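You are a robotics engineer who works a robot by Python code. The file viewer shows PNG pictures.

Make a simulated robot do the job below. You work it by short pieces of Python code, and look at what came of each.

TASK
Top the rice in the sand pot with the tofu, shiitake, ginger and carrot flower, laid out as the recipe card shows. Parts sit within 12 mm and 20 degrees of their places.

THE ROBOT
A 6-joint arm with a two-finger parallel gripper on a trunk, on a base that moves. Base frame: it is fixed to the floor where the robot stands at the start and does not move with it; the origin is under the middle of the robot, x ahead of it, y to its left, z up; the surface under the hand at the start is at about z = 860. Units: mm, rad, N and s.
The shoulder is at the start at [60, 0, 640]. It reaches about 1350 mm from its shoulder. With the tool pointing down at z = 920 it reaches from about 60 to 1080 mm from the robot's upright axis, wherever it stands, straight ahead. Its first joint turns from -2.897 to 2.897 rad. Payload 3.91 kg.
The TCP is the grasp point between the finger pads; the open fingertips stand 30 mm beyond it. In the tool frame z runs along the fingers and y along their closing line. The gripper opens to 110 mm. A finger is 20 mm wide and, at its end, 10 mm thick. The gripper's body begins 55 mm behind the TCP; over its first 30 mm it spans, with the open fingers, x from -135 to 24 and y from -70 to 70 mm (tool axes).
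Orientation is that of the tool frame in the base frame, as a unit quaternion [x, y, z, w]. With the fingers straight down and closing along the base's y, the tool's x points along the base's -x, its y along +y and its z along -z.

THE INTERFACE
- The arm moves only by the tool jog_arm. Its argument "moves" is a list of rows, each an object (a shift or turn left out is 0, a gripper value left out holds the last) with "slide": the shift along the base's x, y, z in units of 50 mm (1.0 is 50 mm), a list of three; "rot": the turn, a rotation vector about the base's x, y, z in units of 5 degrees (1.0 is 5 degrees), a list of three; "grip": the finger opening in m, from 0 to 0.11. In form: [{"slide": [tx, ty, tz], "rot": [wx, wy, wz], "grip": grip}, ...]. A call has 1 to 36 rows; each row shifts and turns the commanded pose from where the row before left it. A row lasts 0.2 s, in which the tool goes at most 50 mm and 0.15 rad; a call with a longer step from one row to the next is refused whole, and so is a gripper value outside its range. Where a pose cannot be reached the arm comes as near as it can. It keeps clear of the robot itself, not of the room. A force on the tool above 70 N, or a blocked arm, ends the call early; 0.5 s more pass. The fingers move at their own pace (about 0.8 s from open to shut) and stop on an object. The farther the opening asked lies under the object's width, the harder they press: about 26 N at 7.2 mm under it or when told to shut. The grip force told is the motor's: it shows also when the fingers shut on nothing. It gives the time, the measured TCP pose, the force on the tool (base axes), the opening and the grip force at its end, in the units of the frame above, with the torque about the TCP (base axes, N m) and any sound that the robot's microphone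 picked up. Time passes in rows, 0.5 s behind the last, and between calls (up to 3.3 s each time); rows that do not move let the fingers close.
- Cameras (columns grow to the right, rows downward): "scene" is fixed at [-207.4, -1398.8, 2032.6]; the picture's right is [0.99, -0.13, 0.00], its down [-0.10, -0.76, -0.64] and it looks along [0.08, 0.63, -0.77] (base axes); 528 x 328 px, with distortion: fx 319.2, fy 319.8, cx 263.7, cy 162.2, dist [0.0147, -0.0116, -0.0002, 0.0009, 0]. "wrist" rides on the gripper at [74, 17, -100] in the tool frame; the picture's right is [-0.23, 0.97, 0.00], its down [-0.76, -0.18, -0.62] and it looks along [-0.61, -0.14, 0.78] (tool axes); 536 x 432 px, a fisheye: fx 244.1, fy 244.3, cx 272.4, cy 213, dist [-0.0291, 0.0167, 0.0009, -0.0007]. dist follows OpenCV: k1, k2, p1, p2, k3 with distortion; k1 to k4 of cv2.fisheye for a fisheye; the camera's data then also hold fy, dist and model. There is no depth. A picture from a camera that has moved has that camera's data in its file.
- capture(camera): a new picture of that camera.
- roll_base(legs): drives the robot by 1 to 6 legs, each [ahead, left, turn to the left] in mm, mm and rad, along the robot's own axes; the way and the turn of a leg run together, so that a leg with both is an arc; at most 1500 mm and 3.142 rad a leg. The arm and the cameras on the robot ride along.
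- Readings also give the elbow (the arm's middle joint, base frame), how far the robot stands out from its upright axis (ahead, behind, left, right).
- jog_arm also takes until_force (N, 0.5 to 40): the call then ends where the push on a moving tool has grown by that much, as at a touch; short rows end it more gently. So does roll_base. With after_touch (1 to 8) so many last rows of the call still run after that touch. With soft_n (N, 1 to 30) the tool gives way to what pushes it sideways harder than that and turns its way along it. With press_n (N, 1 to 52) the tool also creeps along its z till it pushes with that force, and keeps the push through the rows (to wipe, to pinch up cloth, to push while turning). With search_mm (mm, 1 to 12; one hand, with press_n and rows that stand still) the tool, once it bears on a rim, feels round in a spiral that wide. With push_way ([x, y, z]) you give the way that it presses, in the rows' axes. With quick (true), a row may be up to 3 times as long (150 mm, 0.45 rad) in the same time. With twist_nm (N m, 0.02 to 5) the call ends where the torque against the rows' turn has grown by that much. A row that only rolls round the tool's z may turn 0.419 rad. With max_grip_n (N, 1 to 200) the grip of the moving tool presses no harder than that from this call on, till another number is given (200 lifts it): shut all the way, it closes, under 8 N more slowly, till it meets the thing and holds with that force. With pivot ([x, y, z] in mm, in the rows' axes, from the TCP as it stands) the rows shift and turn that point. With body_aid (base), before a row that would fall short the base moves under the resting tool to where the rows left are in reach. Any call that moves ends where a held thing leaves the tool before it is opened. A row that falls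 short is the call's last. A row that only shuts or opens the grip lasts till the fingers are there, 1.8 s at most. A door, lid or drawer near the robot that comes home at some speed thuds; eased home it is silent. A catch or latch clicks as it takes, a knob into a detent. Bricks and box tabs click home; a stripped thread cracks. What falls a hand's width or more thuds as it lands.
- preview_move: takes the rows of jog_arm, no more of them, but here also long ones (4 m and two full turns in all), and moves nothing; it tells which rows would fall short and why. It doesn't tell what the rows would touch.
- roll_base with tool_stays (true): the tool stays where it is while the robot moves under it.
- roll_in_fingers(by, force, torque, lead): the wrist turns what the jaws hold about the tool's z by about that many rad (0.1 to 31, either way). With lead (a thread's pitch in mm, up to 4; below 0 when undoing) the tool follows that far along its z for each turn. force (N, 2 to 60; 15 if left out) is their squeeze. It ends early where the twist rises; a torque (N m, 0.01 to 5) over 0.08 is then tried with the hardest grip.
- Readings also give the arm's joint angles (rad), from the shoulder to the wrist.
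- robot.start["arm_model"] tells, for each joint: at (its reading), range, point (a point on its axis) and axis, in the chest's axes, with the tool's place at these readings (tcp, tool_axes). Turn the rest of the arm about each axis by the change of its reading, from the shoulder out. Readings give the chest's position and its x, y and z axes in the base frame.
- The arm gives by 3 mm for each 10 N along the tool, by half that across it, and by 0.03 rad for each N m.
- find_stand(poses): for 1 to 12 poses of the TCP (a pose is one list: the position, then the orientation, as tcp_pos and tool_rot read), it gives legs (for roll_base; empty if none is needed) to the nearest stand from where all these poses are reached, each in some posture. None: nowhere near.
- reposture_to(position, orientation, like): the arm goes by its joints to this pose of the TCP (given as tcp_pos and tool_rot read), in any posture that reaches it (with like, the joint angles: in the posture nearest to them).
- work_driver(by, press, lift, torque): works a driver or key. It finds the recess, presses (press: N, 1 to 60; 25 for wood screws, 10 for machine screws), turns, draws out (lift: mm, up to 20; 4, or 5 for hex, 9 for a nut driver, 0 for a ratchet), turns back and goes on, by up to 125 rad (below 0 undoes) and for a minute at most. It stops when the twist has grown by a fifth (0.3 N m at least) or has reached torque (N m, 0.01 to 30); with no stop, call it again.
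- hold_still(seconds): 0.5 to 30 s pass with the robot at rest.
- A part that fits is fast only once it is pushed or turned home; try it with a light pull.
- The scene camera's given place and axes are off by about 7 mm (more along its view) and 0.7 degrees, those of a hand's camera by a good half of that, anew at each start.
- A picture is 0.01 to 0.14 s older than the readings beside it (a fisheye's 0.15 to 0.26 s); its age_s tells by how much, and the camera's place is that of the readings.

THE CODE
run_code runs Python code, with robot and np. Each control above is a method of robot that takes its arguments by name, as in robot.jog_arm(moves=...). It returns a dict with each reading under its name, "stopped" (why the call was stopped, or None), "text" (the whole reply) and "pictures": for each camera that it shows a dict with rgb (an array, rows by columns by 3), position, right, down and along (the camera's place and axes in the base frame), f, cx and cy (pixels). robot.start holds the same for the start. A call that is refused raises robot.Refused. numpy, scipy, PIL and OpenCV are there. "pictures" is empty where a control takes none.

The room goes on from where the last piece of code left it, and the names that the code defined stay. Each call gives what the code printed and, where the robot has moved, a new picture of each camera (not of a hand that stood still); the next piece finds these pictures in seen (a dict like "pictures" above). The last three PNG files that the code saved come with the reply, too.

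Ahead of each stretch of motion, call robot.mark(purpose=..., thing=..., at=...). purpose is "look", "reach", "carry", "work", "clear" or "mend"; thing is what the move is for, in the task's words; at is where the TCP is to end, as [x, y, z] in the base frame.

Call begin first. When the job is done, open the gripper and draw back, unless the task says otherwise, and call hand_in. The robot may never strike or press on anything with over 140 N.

Request:
begin()

```text
The code runs in /workdir/runs/start0.
time: 0.0
tcp_pos: [595.7, -146.6, 1197.5]
tool_rot: [-0.001, 1.0, 0.0, -0.001]
ft_force: [-0.4, 0.8, -0.1]
torque: [0.04, 0.0, -0.02]
opening: 110.2
gripper_force: 0.1
joint angles: [0.267, -0.03, 0.0, 1.368, 0.0, 1.801, -0.267]
elbow: [88.5, -10.2, 1236.5]
robot x, y, heading: [0.1, -1.5, -0.004]
stands out: [732.0, 305.0, 305.0, 305.0]
chest position: [61.2, -0.9, 638.8]
chest axes: [[1.0, 0.0, -0.0027], [0.0, 1.0, 0.0005], [0.0027, -0.0005, 1.0]]
at 0 s; pictures: scene, wrist
```

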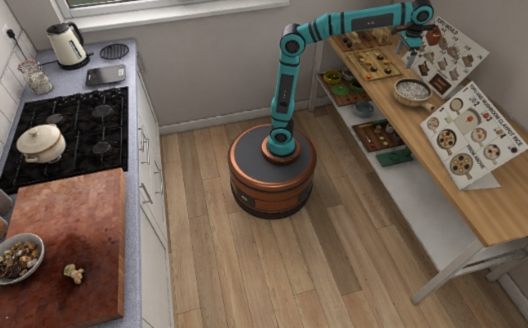

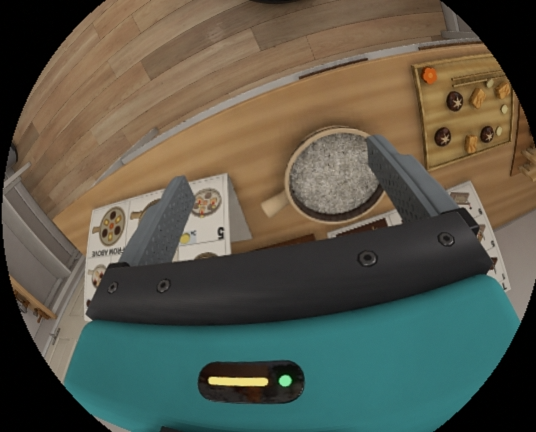

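```python
from PIL import Image
import cv2
print(robot.start.keys())
for k,p in robot.start['pictures'].items():
    print(k,{a:b for a,b in p.items() if a!='rgb'})
print(robot.start['arm_model'])
S=robot.start['pictures']['scene']; W=robot.start['pictures']['wrist']
def up(rgb,box,s,name):
    x0,y0,x1,y1=box
    im=cv2.resize(np.ascontiguousarray(rgb[y0:y1,x0:x1]),None,fx=s,fy=s,interpolation=cv2.INTER_CUBIC)
    Image.fromarray(im).save(name)
up(S['rgb'],(310,0,528,200),5,'s.png')
up(W['rgb'],(60,40,536,300),3,'w.png')
```

```text
dict_keys(['stopped', 'text', 'time', 'tcp_pos', 'tool_rot', 'ft_force', 'torque', 'opening', 'gripper_force', 'joint angles', 'elbow', 'robot x, y, heading', 'stands out', 'chest position', 'chest axes', 'pictures', 'arm_model'])
scene {'position': array([ -207.4, -1398.8,  2032.6]), 'right': array([ 0.9921, -0.1255,  0.    ]), 'down': array([-0.0966, -0.764 , -0.638 ]), 'along': array([ 0.08  ,  0.6329, -0.7701]), 'f': 319.2, 'cx': 263.7, 'cy': 162.2, 'fy': 319.8, 'dist': array([ 0.0147, -0.0116, -0.0002,  0.0009,  0.    ]), 'model': 'radial', 'age_s': 0.026}
wrist {'position': array([ 521. , -128.5, 1297.4]), 'right': array([0.2295, 0.9733, 0.0012]), 'down': array([ 0.7617, -0.1804,  0.6224]), 'along': array([ 0.606 , -0.1419, -0.7827]), 'f': 244.1, 'cx': 272.4, 'cy': 213.0, 'fy': 244.3, 'dist': array([-0.0291,  0.0167,  0.0009, -0.0007]), 'model': 'fisheye', 'age_s': 0.184}
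{'at': [0.26686, -0.02897, 0.0, 1.36799, 0.00035, 1.80101, -0.26669], 'range': [[-2.86234, 2.86234], [-1.46608, 2.05949], [0.0, 0.0], [0.03491, 2.56563], [-2.86234, 2.86234], [-2.00713, 2.00713], [-3.00197, 3.00197]], 'point': [[-1.3, 0.2, -149.3], [-1.8, 0.3, 0.7], [-7.2, 1.8, 178.4], [24.7, -7.1, 594.7], [178.6, -49.2, 680.3], [527.7, -144.6, 766.8], [528.0, -144.6, 696.8]], 'axis': [[0.0027, -0.0005, -1.0], [0.2637, 0.9646, 0.0003], [0.0, 0.0, 0.0], [0.2637, 0.9646, 0.0003], [0.9382, -0.2565, 0.2324], [0.2636, 0.9646, 0.0007], [0.0044, -0.0005, -1.0]], 'slides': [False, False, False, False, False, False, False], 'tcp': [528.6, -144.7, 561.8], 'tool_axes': [[-1.0, 0.0, -0.0044], [0.0, 1.0, -0.0005], [0.0044, -0.0005, -1.0]]}
at 0 s; pictures: s.png, w.png
```

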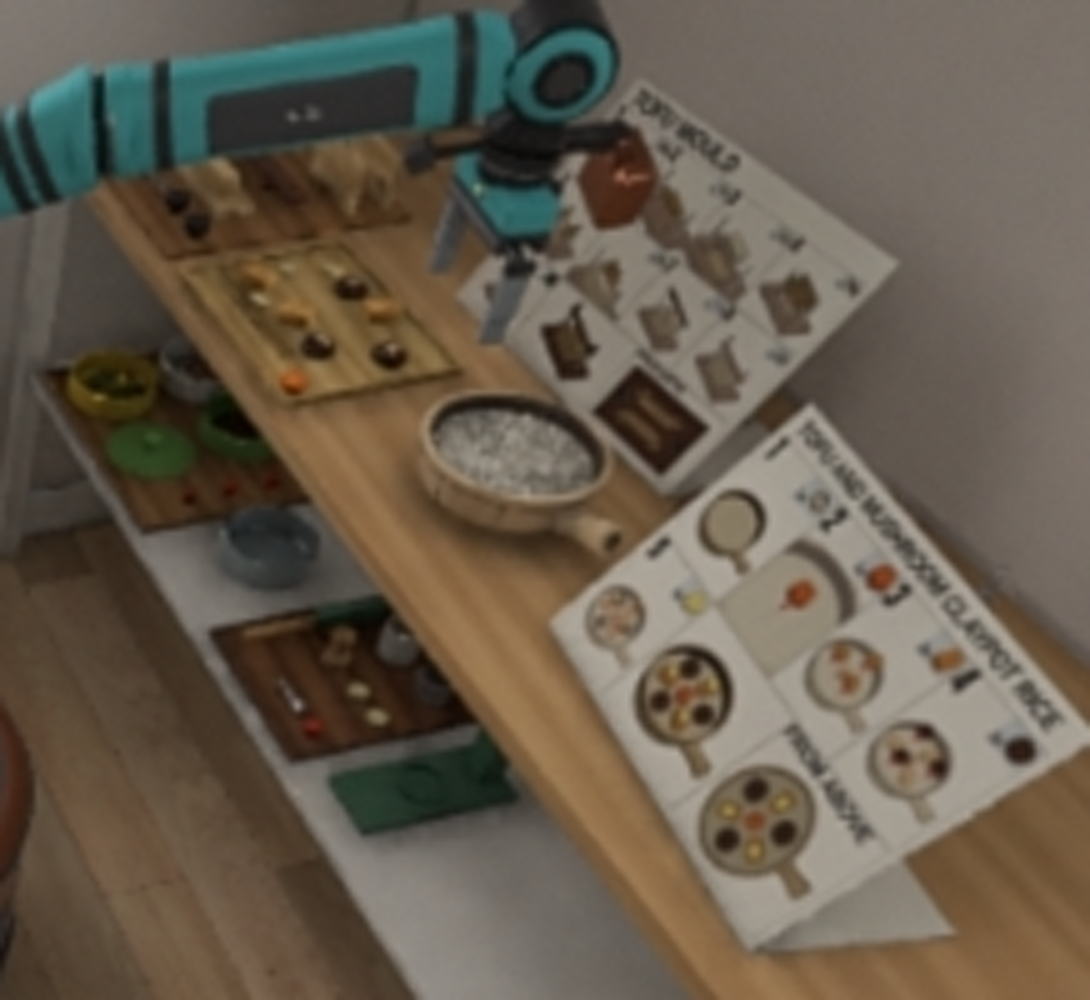

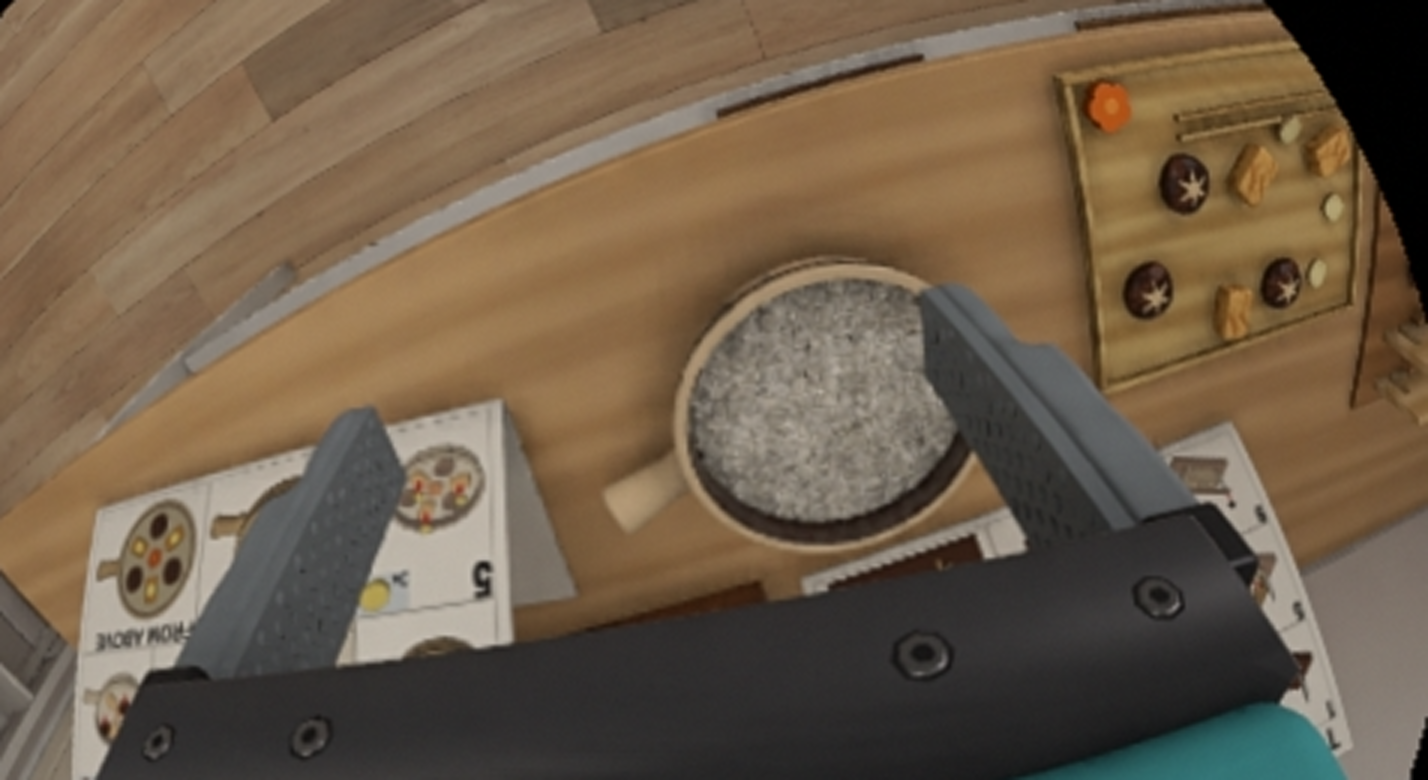

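```python
from scipy.spatial.transform import Rotation as Rot
def Km(c): return np.array([[c['f'],0,c['cx']],[0,c['fy'],c['cy']],[0,0,1.]])
def Rm(c): return np.array([c['right'],c['down'],c['along']],float)
def ray(c,uv):
    uv=np.array(uv,float).reshape(-1,1,2)
    if c['model']=='fisheye':
        x=(uv[:,0,0]-c['cx'])/c['f']; y=(uv[:,0,1]-c['cy'])/c['fy']
        td=np.hypot(x,y); th=td.copy(); k=c['dist']
        for _ in range(20):
            th=td/(1+k[0]*th**2+k[1]*th**4+k[2]*th**6+k[3]*th**8)
        s=np.sin(th)/np.maximum(td,1e-9)
        d=np.c_[x*s,y*s,np.cos(th)]
    else:
        n=cv2.undistortPoints(uv,Km(c),np.array(c['dist'],float)).reshape(-1,2)
        d=np.c_[n,np.ones(len(n))]
    d=d@Rm(c); return d/np.linalg.norm(d,axis=1)[:,None]
def proj(c,P):
    P=np.array(P,float).reshape(-1,3); q=(P-c['position'])@Rm(c).T
    if c['model']=='fisheye':
        r=np.hypot(q[:,0],q[:,1]); th=np.arctan2(r,q[:,2]); k=c['dist']
        td=th*(1+k[0]*th**2+k[1]*th**4+k[2]*th**6+k[3]*th**8)
        s=td/np.maximum(r,1e-9)
        return np.c_[c['cx']+c['f']*q[:,0]*s,c['cy']+c['fy']*q[:,1]*s]
    x=q[:,0]/q[:,2]; y=q[:,1]/q[:,2]; k1,k2,p1,p2,k3=c['dist']; r2=x*x+y*y
    g=1+k1*r2+k2*r2**2+k3*r2**3
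    xd=x*g+2*p1*x*y+p2*(r2+2*x*x); yd=y*g+p1*(r2+2*y*y)+2*p2*x*y
    return np.c_[c['cx']+c['f']*xd,c['cy']+c['fy']*yd]
def onz(c,uv,z):
    d=ray(c,uv); t=(z-c['position'][2])/d[:,2]; return c['position']+d*t[:,None]
def tri(obs):
    A=np.zeros((3,3)); b=np.zeros(3); L=[]
    for c,uv in obs:
        d=ray(c,uv)[0]; M=np.eye(3)-np.outer(d,d); A+=M; b+=M@c['position']; L.append((M,c['position']))
    P=np.linalg.solve(A,b); return P,[round(float(np.linalg.norm(M@(P-o))),1) for M,o in L]
def rect(c,O,U,V,w,h,s,rgb=None):
    u,v=np.meshgrid(np.arange(int(w*s))/s,np.arange(int(h*s))/s)
    P=np.array(O)+u.reshape(-1,1)*np.array(U)+v.reshape(-1,1)*np.array(V)
    m=proj(c,P).reshape(u.shape+(2,)).astype(np.float32)
    return cv2.remap(np.ascontiguousarray(c['rgb'] if rgb is None else rgb),m[...,0],m[...,1],cv2.INTER_CUBIC)
sp=lambda x,y:((x+.5)/5-.5+310,(y+.5)/5-.5)
wp=lambda x,y:((x+.5)/3-.5+60,(y+.5)/3-.5+40)
np.set_printoptions(precision=1,suppress=True)
for n,a,b in [('carrot',(293,380),(1109,105)),('sh1',(317,345),(1186,184)),('sh2',(388,352),(1149,290)),('sh3',(350,286),(1282,283)),('trayc',(287,404),(1056,76)),('trayc2',(461,372),(1103,392)),('cardBL',(551,624),(502,400)),('cardBR',(752,950),(98,510)),('pot',(517,450),(830,400)),('handle',(608,540),(618,510)),('card2BR',(668,492),(803,580)),('card2BL',(457,296),(1231,423))]:
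    print(n,*tri([(S,sp(*a)),(W,wp(*b))]))
caps=[robot.capture(camera='scene') for i in range(12)]
print(caps[0].keys())
```

```text
carrot [599.1 129.2 899.5] [15.2, 15.2]
sh1 [650.6 192.5 900.7] [15.2, 15.2]
sh2 [739.1 185.4 881.6] [16.3, 16.3]
sh3 [712.9 270.5 928.8] [15.8, 15.8]
trayc [583.2  98.1 889.1] [15.6, 15.6]
trayc2 [857.8 197.1 826.6] [14.0, 14.0]
cardBL [ 750.6 -281.   855.5] [12.0, 12.0]
cardBR [ 740.7 -704.9  863.7] [10.8, 10.8]
pot [778.6 -65.1 910.1] [19.8, 19.8]
handle [ 827.7 -213.9  902.9] [10.4, 10.4]
card2BR [984.1 -86.7 845.7] [11.6, 11.6]
card2BL [941.9 398.2 799.9] [16.4, 16.4]
dict_keys(['stopped', 'text', 'taken', 'pictures'])
at 0 s; pictures: none, as the robot has not moved
```

```python
av=np.mean([c['pictures']['scene']['rgb'].astype(float) for c in caps],0)
print(np.std([c['pictures']['scene']['rgb'].astype(float) for c in caps],0).mean())
src=np.float32([sp(811,403),sp(1100,733),sp(752,950),sp(551,624)])
src[1]=[530.5,147.0]
dst=np.float32([[0,0],[1260,0],[1260,900],[0,900]])
H=cv2.getPerspectiveTransform(src,dst)
im=cv2.warpPerspective(av.astype(np.float32),H,(1260,900),flags=cv2.INTER_LANCZOS4)
im=im+1.0*(im-cv2.GaussianBlur(im,(0,0),10))
Image.fromarray(np.clip(im*1.2,0,255).astype(np.uint8)).save('card.png')
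wc=[robot.capture(camera='wrist')['pictures']['wrist']['rgb'].astype(float) for i in range(8)]
wav=np.mean(wc,0).astype(np.uint8)
top=rect(W,[500,500,865],[0,-1,0],[1,0,0],1300,550,1.2,wav)
Image.fromarray(top[::-1]).save('top.png')
print(onz(W,[wp(502,400),wp(98,510),wp(577,597),wp(803,580),wp(1231,423)],860))
print(onz(S,[sp(551,624),sp(752,950),sp(955,935),sp(668,492),sp(457,296)],860))
```

```text
0.7160376176417192
[[ 735.4 -274.9  860. ]
 [ 730.7 -700.   860. ]
 [ 928.1 -276.7  860. ]
 [ 953.6  -88.5  860. ]
 [ 874.   333.1  860. ]]
[[ 761.8 -282.4  860. ]
 [ 757.5 -700.6  860. ]
 [ 944.6 -707.9  860. ]
 [ 986.2  -93.7  860. ]
 [ 905.2  314.6  860. ]]
at 0 s; pictures: card.png, top.png
```

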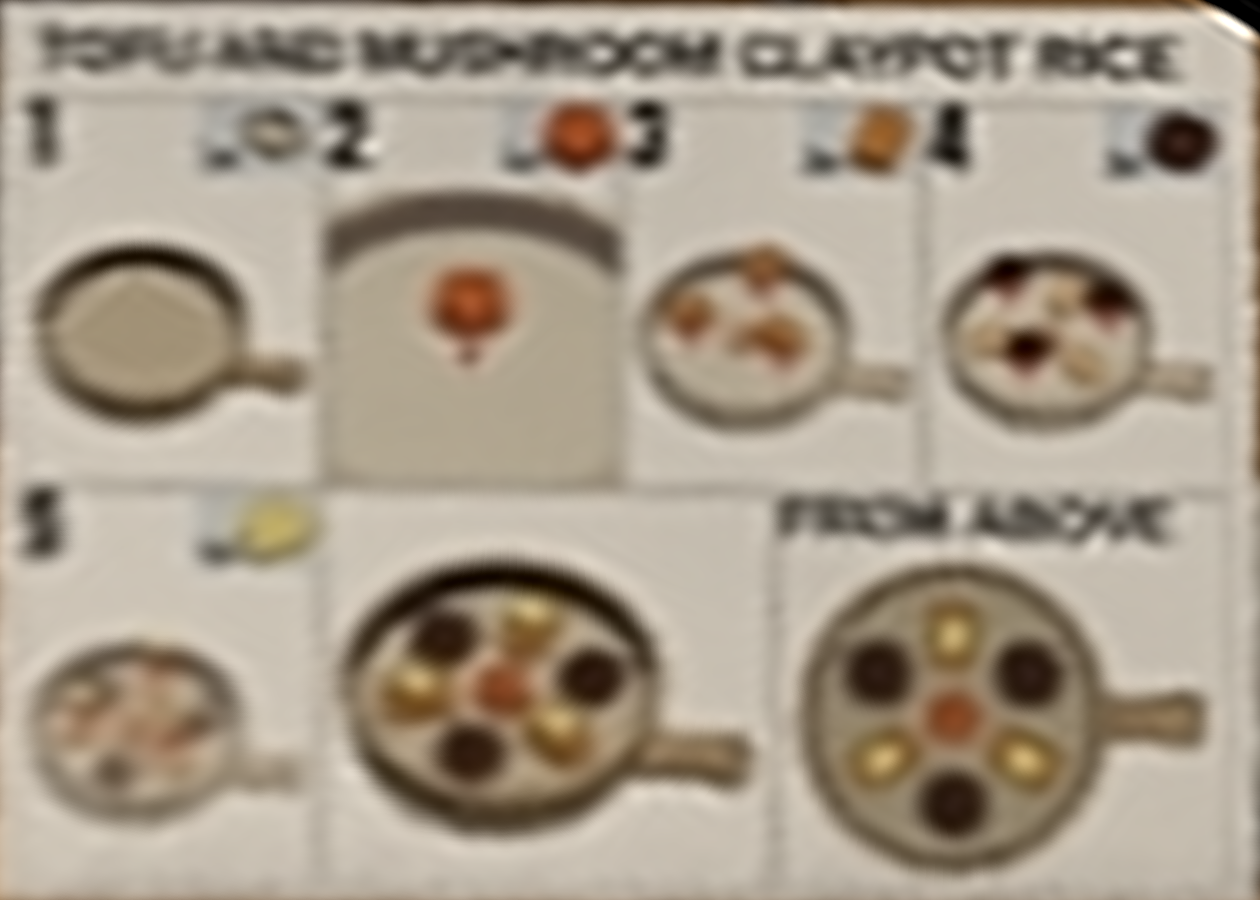

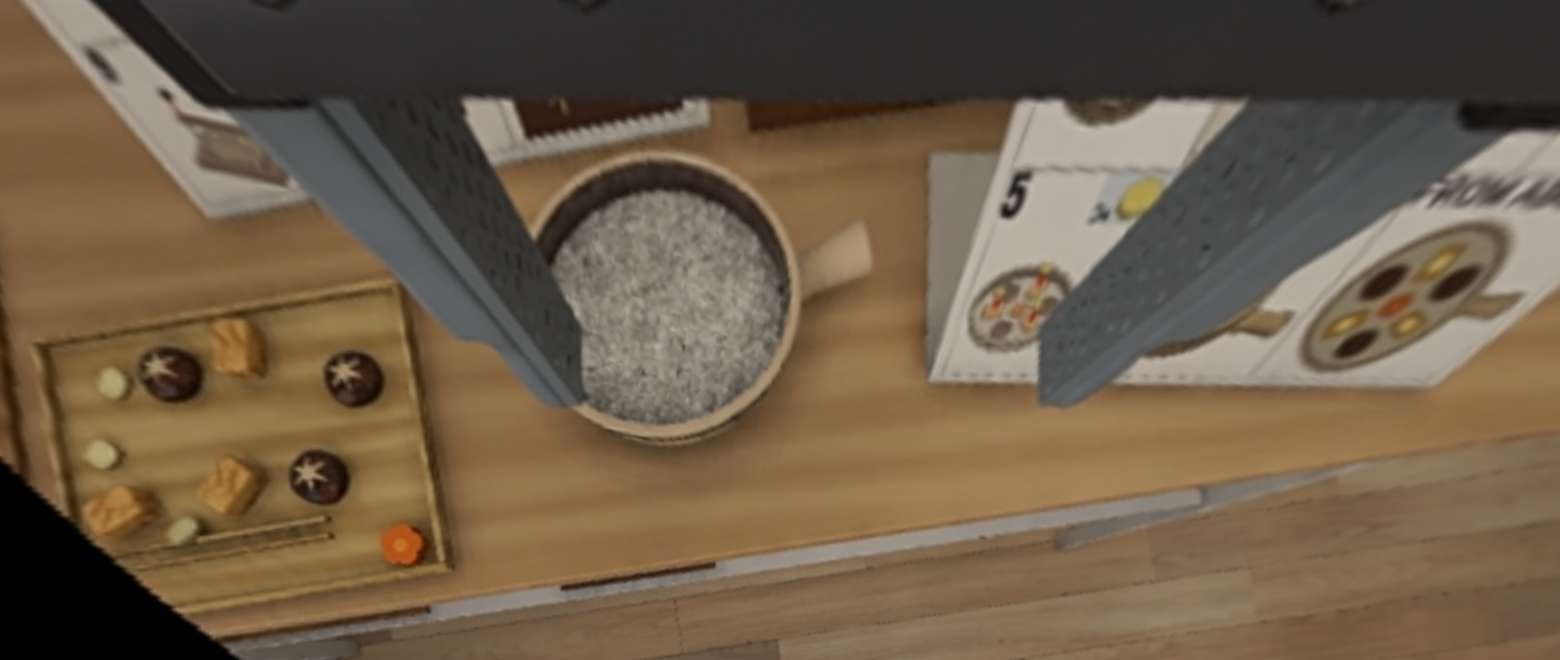

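```python
from scipy.optimize import least_squares
# card plane from scene: bottom corners on table, top-left corner on its ray, square to the bottom edge
BL,BR=onz(S,[sp(551,624),sp(752,950)],860)
d=ray(S,sp(811,403))[0]; e=(BR-BL)/np.linalg.norm(BR-BL)
t=((BL-S['position'])@e)/(d@e); TL=S['position']+t*d
print(BL,BR,TL,np.linalg.norm(BR-BL),np.linalg.norm(TL-BL),np.degrees(np.arctan2(TL[2]-860,TL[0]-BL[0])))
BL2,BR2=onz(S,[sp(457,296),sp(668,492)],860)
d=ray(S,sp(899,264))[0]; e2=(BR2-BL2)/np.linalg.norm(BR2-BL2)
t=((BR2-S['position'])@e2)/(d@e2); print(BL2,BR2,S['position']+t*d)
v=(TL-BL)/np.linalg.norm(TL-BL)
wBL,wBR=onz(W,[wp(502,400),wp(98,510)],860)
ew=(wBR-wBL)/np.linalg.norm(wBR-wBL)
im=rect(W,wBL+v*200-ew*10,ew,-v,450,210,3,wav)
Image.fromarray(im).save('card.png')
up(wav,(400,45,536,180),8,'w.png')
```

```text
[ 761.8 -282.4  860. ] [ 757.5 -700.6  860. ] [ 909.  -283.9 1125.1] 418.2321928900601 303.2350438657664 60.945803433701755
[905.2 314.6 860. ] [986.2 -93.7 860. ] [1134.1  -64.4 1117.3]
at 0 s; pictures: card.png, w.png
```

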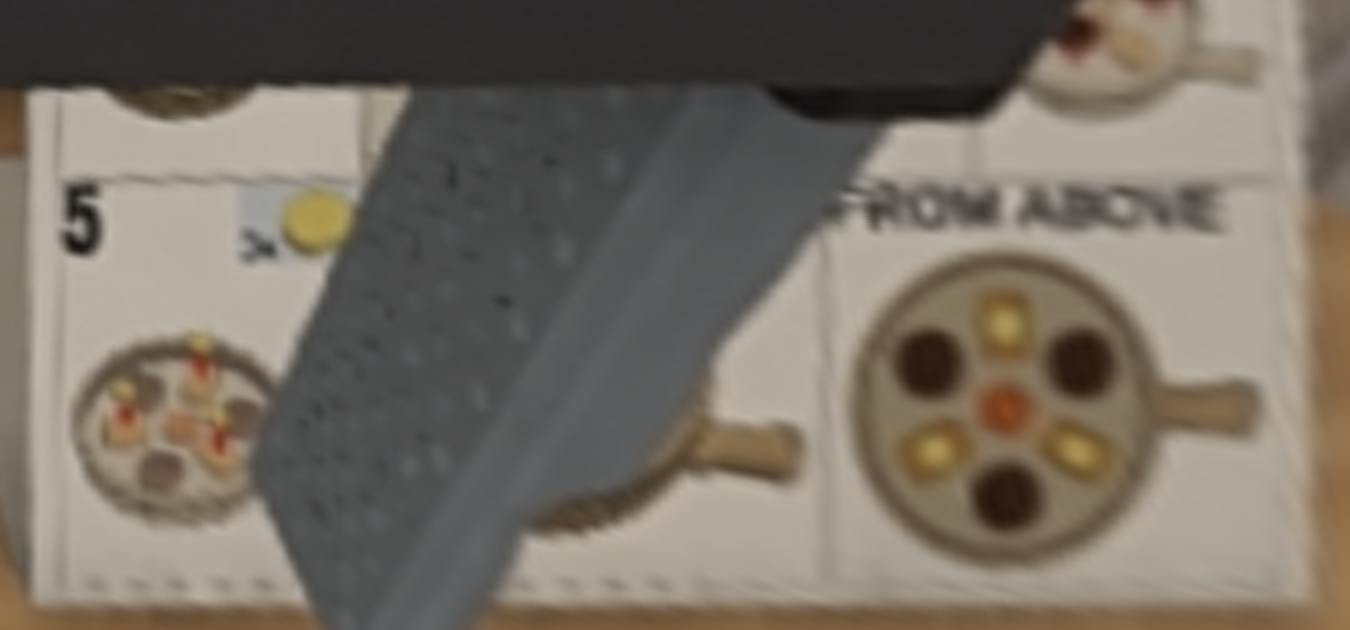

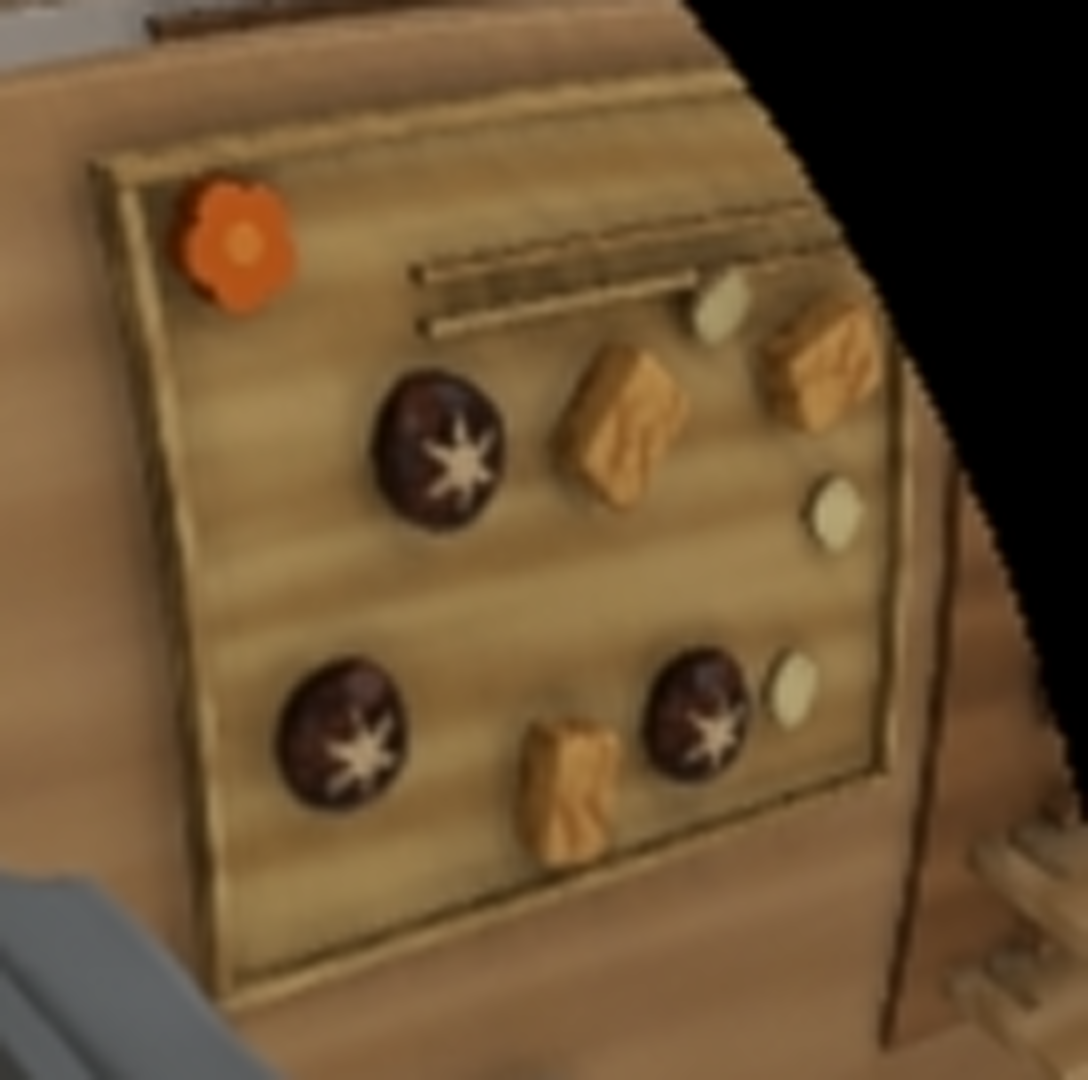

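```python
R0=Rot.from_quat([0,1,0,0])
def Ryaw(deg,tilt=0): return Rot.from_euler('z',deg,degrees=True)*Rot.from_euler('y',-tilt,degrees=True)*R0
st={'p':np.array(robot.start['tcp_pos'],float),'R':Rot.from_quat(robot.start['tool_rot']),'g':0.11}
def plan(wps,vmax=42,wmax=0.13,blend=40,ease=2.0):
    # wps: list of (pos,Rot,grip); one smooth path with rounded corners
    P=[st['p']]+[np.array(w[0],float) for w in wps]; Rs=[st['R']]; G=[st['g']]
    for w in wps:
        Rs.append(w[1] if w[1] is not None else Rs[-1]); G.append(w[2] if len(w)>2 and w[2] is not None else G[-1])
    T=[0]
    for i in range(len(wps)):
        v=wps[i][3] if len(wps[i])>3 else vmax
        T.append(T[-1]+max(np.linalg.norm(P[i+1]-P[i])/v,(Rs[i+1]*Rs[i].inv()).magnitude()/wmax,1e-3))
    T=np.array(T); n=int(np.ceil(T[-1]+ease)); 
    tt=np.arange(0,n+1)*( (T[-1]+ease)/n ); 
    # box-filter of width `ease` rows rounds the corners and eases both ends
    from scipy.spatial.transform import Slerp
    sl=Slerp(T,Rot.concatenate(Rs)); P=np.array(P)
    out=[]
    for t in tt:
        s=np.clip(np.linspace(t-ease,t,21),0,T[-1])
        p=np.array([np.interp(s,T,P[:,k]).mean() for k in range(3)])
        out.append((p,sl(s).mean(),float(np.interp(s,T,G).mean())))
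    rows=[]
    for a,b in zip(out[:-1],out[1:]):
        rows.append({'slide':[float(x) for x in (b[0]-a[0])/50],'rot':[float(x) for x in np.degrees((b[1]*a[1].inv()).as_rotvec())/5],'grip':float(np.clip(G[-1] if abs(b[2]-G[-1])<1e-6 else b[2],0,0.11))})
    return rows,out
def rep(r):
    print({k:(np.round(r[k],3).tolist() if r.get(k) is not None and k!='stopped' else r.get(k)) for k in ['time','tcp_pos','tool_rot','ft_force','torque','opening','gripper_force','joint angles','stopped']})
    if 'sound' in r['text'].lower() or r['stopped']: print(r['text'])
def go(wps,vmax=42,wmax=0.13,ease=2.0,grip=None,**kw):
    rows,out=plan(wps,vmax,wmax,ease=ease)
    if grip is not None:
        for x in rows: x['grip']=grip
    r=robot.jog_arm(moves=rows,**kw)
    if r['stopped']:
        st['p']=np.array(r['tcp_pos'],float); st['R']=Rot.from_quat(r['tool_rot'])
    else:
        st['p'],st['R']=out[-1][0],out[-1][1]
    st['g']=rows[-1]['grip']; rep(r); return r
def shot(n=6,cam='wrist'):
    cs=[robot.capture(camera=cam)['pictures'][cam] for i in range(n)]
    c=dict(cs[-1]); c['rgb']=np.mean([x['rgb'].astype(float) for x in cs],0).round().astype(np.uint8); return c
W0=dict(W); W0['rgb']=wav
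wps=[([685,-470,1105],Ryaw(0,27))]
rows,out=plan(wps); print(len(rows)); print(robot.preview_move(moves=rows)['text'])
robot.mark(purpose='look',thing='recipe card',at=[685,-470,1105])
r=go(wps)
W1=shot(8)
im=rect(W1,wBL+v*305-ew*10,ew,-v,450,315,3)
Image.fromarray(im).save('card.png')
```

```text
11
every row is in reach
{'time': 3.5, 'tcp_pos': [681.8, -469.0, 1106.6], 'tool_rot': [0.0, 0.973, 0.002, 0.232], 'ft_force': [0.7, 0.0, 0.3], 'torque': [0.05, 0.02, 0.04], 'opening': 110.2, 'gripper_force': 0.1, 'joint angles': [0.726, 0.195, 0.0, 1.312, 0.321, 1.286, -0.764], 'stopped': None}
at 3 s; pictures: scene, wrist, card.png
```

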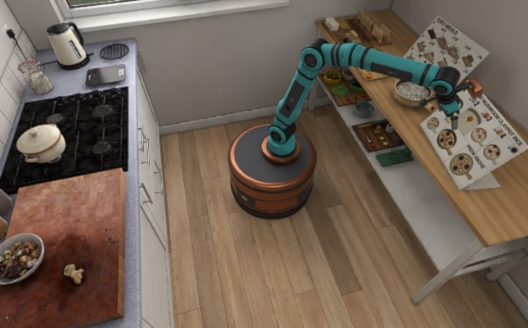

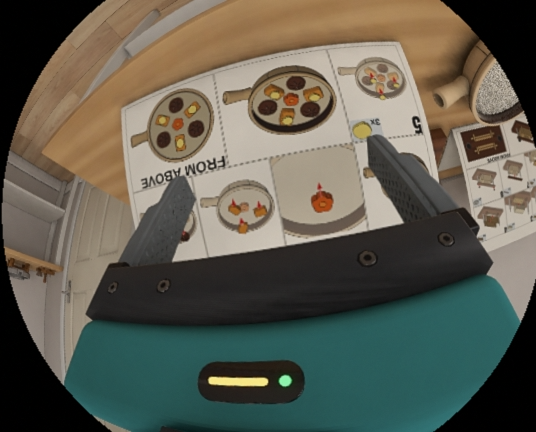

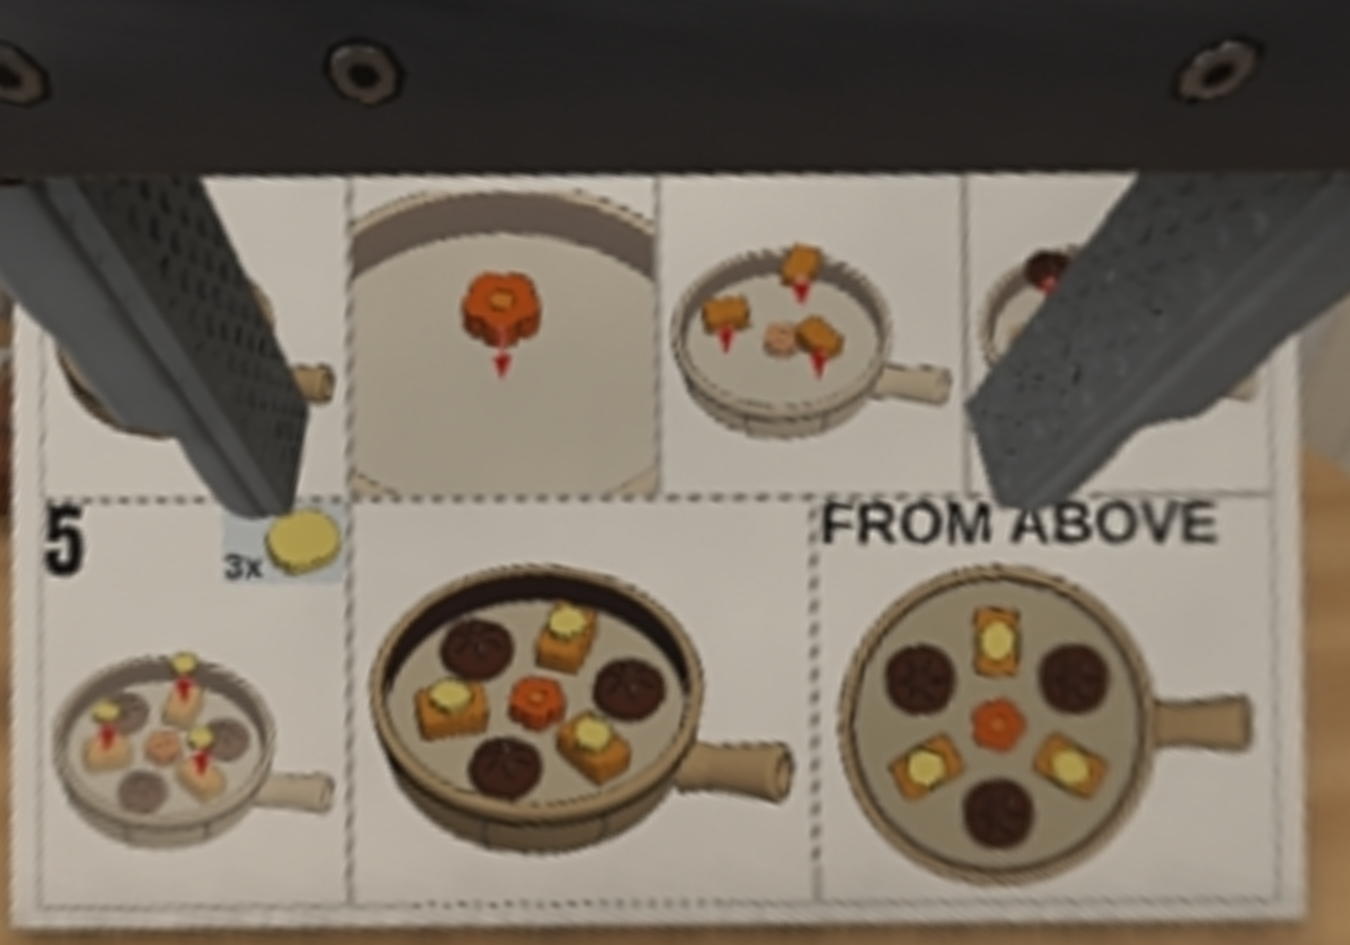

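```python
W1=shot(16)
# refine card plane by fitting: bottom corners and panel lines stay as is; zoom on panels
O=wBL+v*305-ew*10
a=rect(W1,O+ew*270-v*180,ew,-v,155,122,9); Image.fromarray(a).save('a.png')
b=rect(W1,O+ew*115-v*60,ew,-v,150,230,5); Image.fromarray(b).save('b.png')
up(W1['rgb'],(400,20,536,160),7,'w.png')
```

```text
at 3 s; pictures: a.png, b.png, w.png
```

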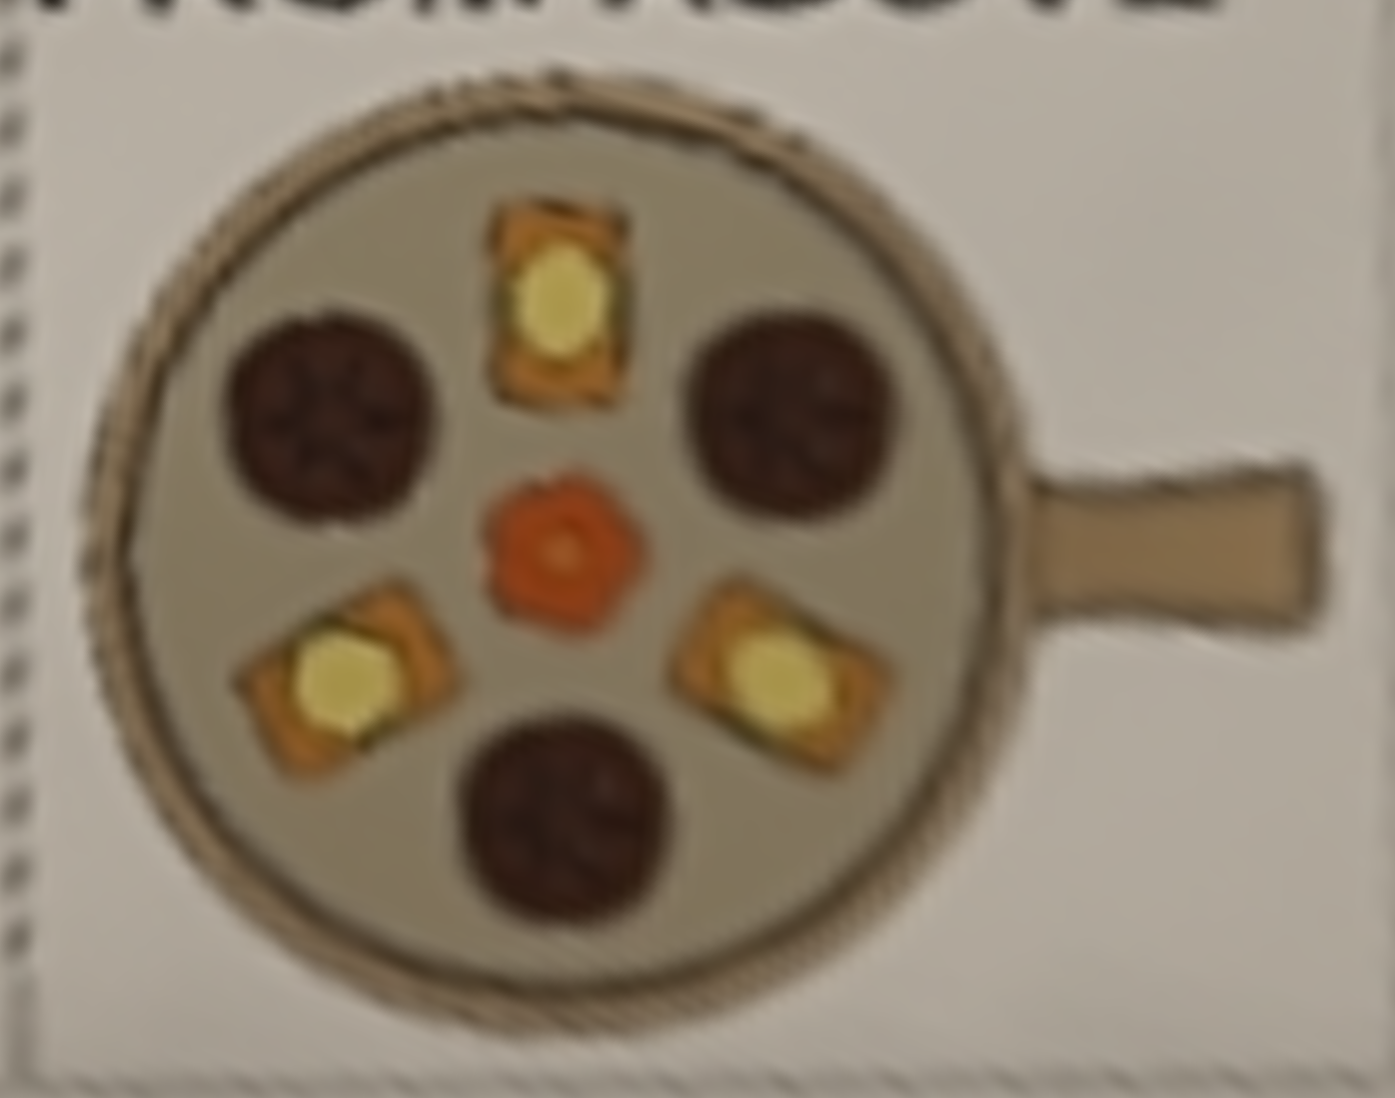

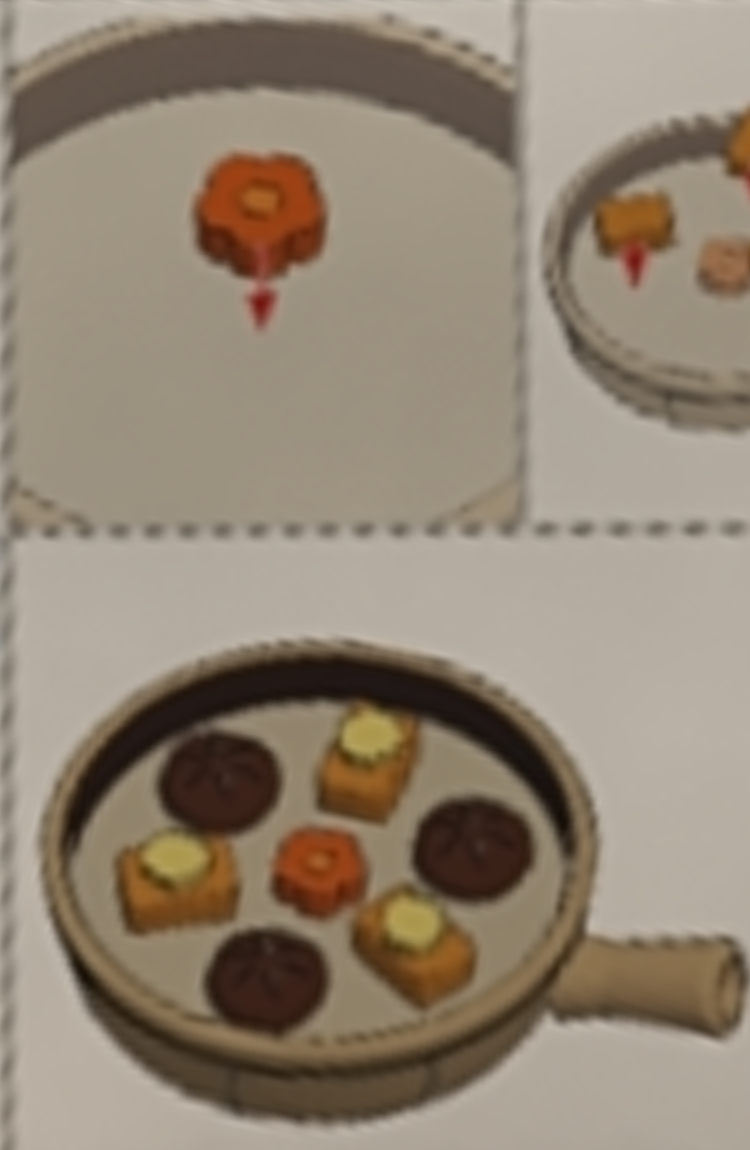

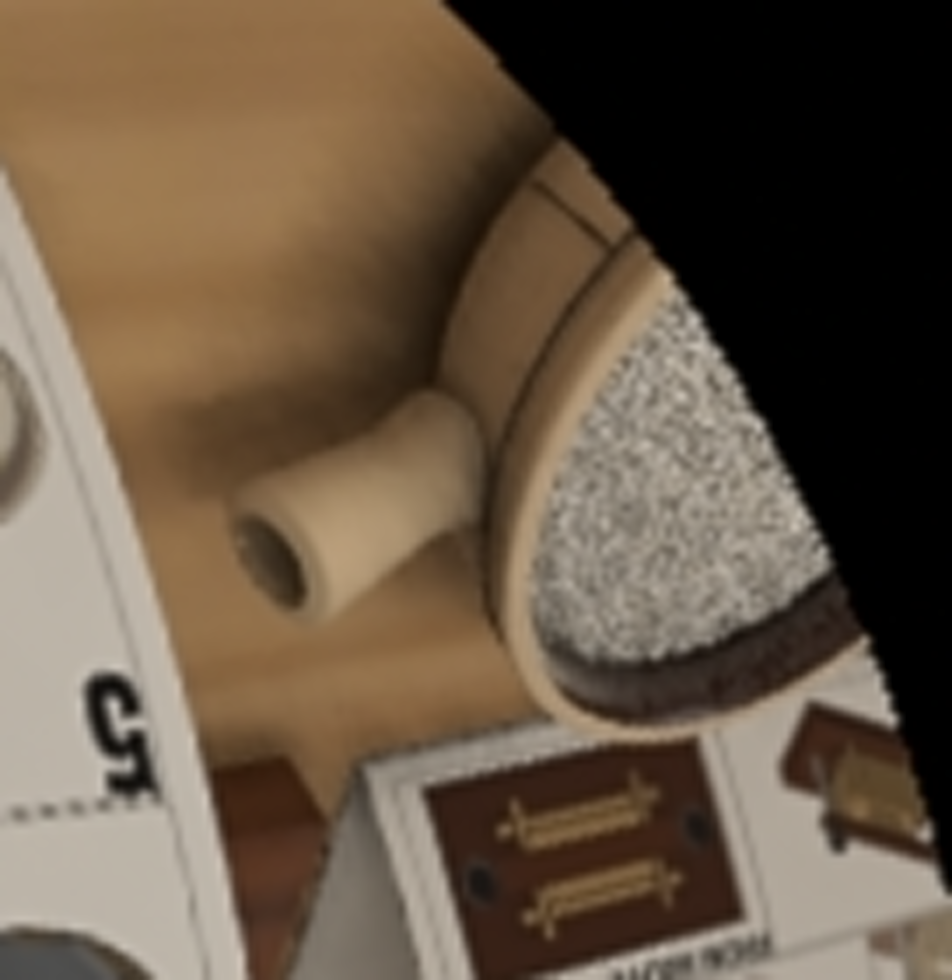

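```python
from PIL import ImageDraw
def topview(c,cx,cy,z,hw,hh=None,s=4,grid=20,name=None):
    hh=hh or hw
    im=rect(c,[cx+hh,cy+hw,z],[0,-1,0],[-1,0,0],2*hw,2*hh,s)
    I=Image.fromarray(im); D=ImageDraw.Draw(I)
    if grid:
        for x in np.arange(np.ceil((cx-hh)/grid)*grid,cx+hh,grid):
            py=(cx+hh-x)*s; D.line([(0,py),(8,py)],fill=(0,255,255)); D.text((10,py-5),str(int(x)),fill=(0,255,255))
            for y in np.arange(np.ceil((cy-hw)/grid)*grid,cy+hw,grid):
                px=(cy+hw-y)*s; D.ellipse([px-1,py-1,px+1,py+1],fill=(0,255,255))
        for y in np.arange(np.ceil((cy-hw)/grid)*grid,cy+hw,grid):
            px=(cy+hw-y)*s; D.line([(px,0),(px,8)],fill=(0,255,255)); D.text((px-8,10),str(int(y)),fill=(0,255,255))
    if name: I.save(name)
    return I
w1=lambda x,y:((x+.5)/7-.5+400,(y+.5)/7-.5+20)
print('handle end',tri([(W0,wp(616,510)),(W1,w1(272,562))]))
print('card2 corner',tri([(W0,wp(803,580)),(W1,w1(360,768))]))
print('card BL',tri([(W0,wp(502,400)),(W1,(400.5,41.5))]),tri([(W0,wp(98,510)),(W1,(120.5,108))]))
topview(W0,690,280,878,190,150,s=3.5,name='a.png')
A=topview(W0,740,-70,935,170,130,s=3); B=topview(W1,740,-70,935,170,130,s=3)
Image.fromarray(np.vstack([np.array(A),np.array(B)])).save('b.png')
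```

```text
handle end (array([ 806.9, -210.6,  912.6]), [0.3, 0.3])
card2 corner (array([948.4, -88.6, 862.4]), [2.1, 2.1])
card BL (array([ 729.6, -271.9,  867.7]), [1.8, 1.8]) (array([ 730. , -699.2,  860.3]), [0.5, 0.5])
at 3 s; pictures: a.png, b.png
```

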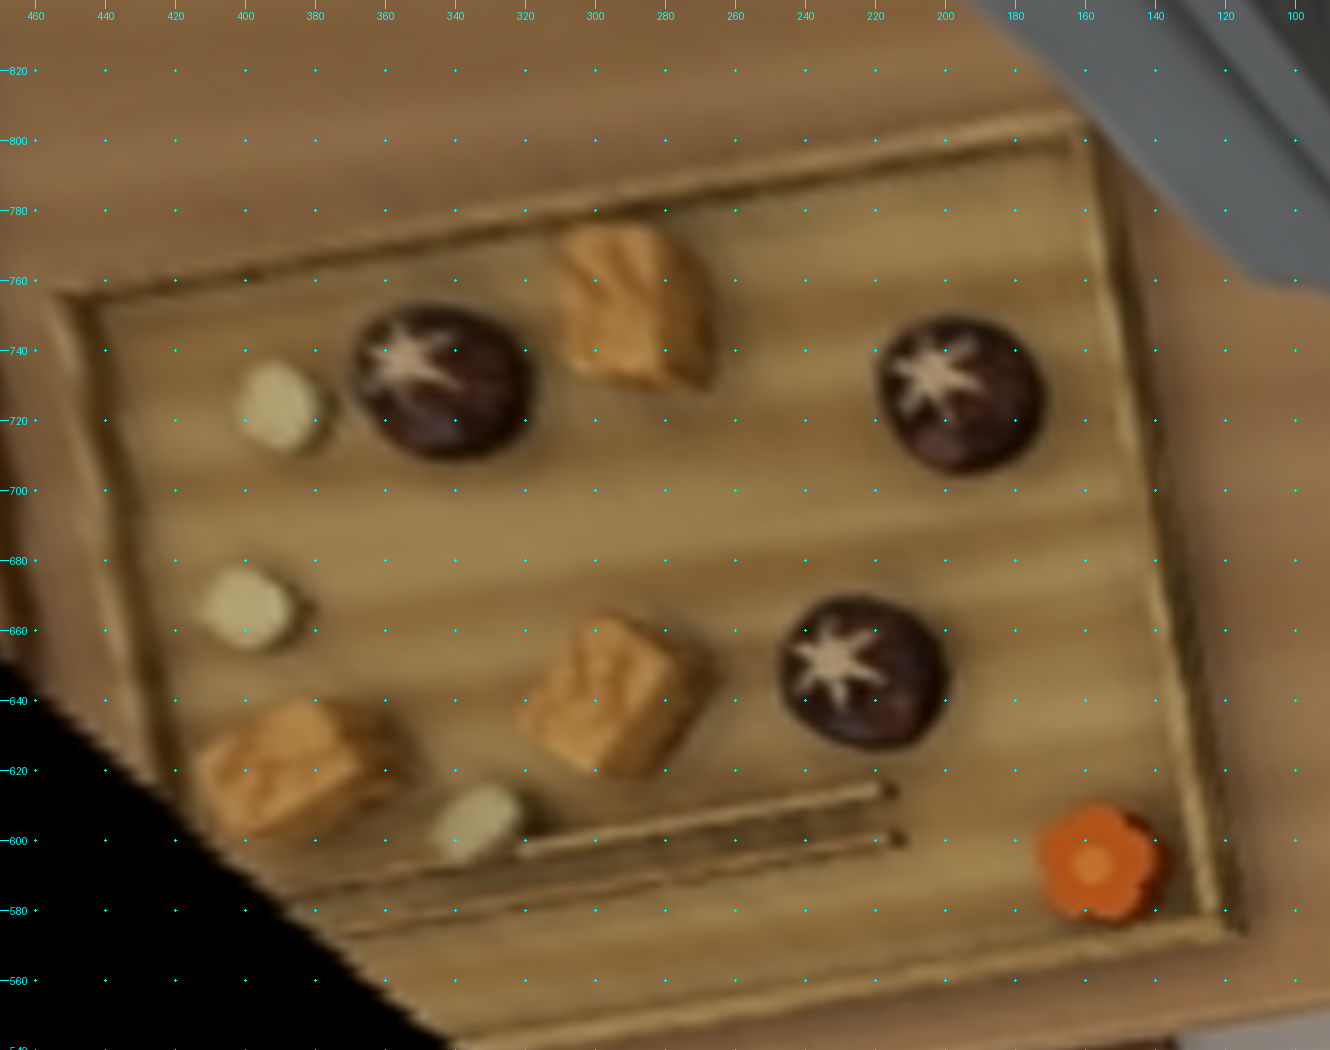

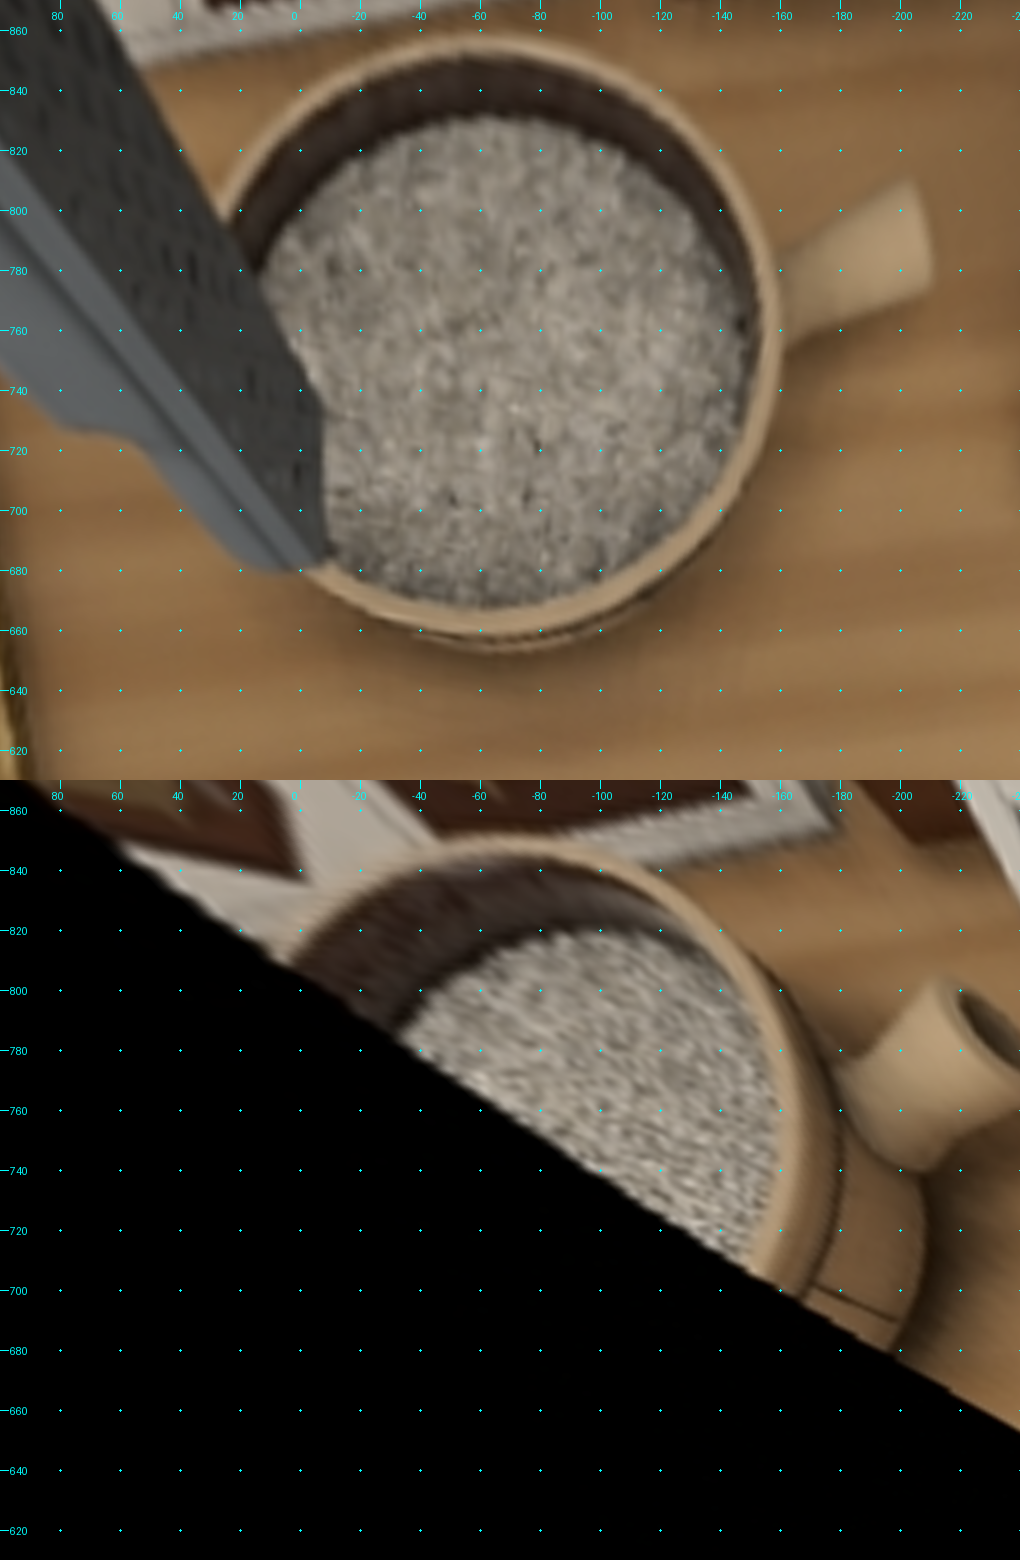

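```python
robot.mark(purpose='reach',thing='carrot flower',at=[593,158,900])
r=go([([615,165,1000],Ryaw(0),0.055)],vmax=46)
W2=shot(8)
topview(W2,680,280,878,190,150,s=3.5,name='a.png')
topview(W2,740,-70,928,170,130,s=3,name='b.png')
```

```text
{'time': 8.5, 'tcp_pos': [613.6, 167.3, 1001.2], 'tool_rot': [0.0, 1.0, -0.001, 0.0], 'ft_force': [0.7, -0.1, 0.4], 'torque': [-0.02, -0.02, 0.04], 'opening': 55.0, 'gripper_force': 0.1, 'joint angles': [-0.293, -0.033, 0.0, 1.735, -0.003, 1.438, 0.295], 'stopped': None}
at 9 s; pictures: scene, wrist, a.png, b.png
```

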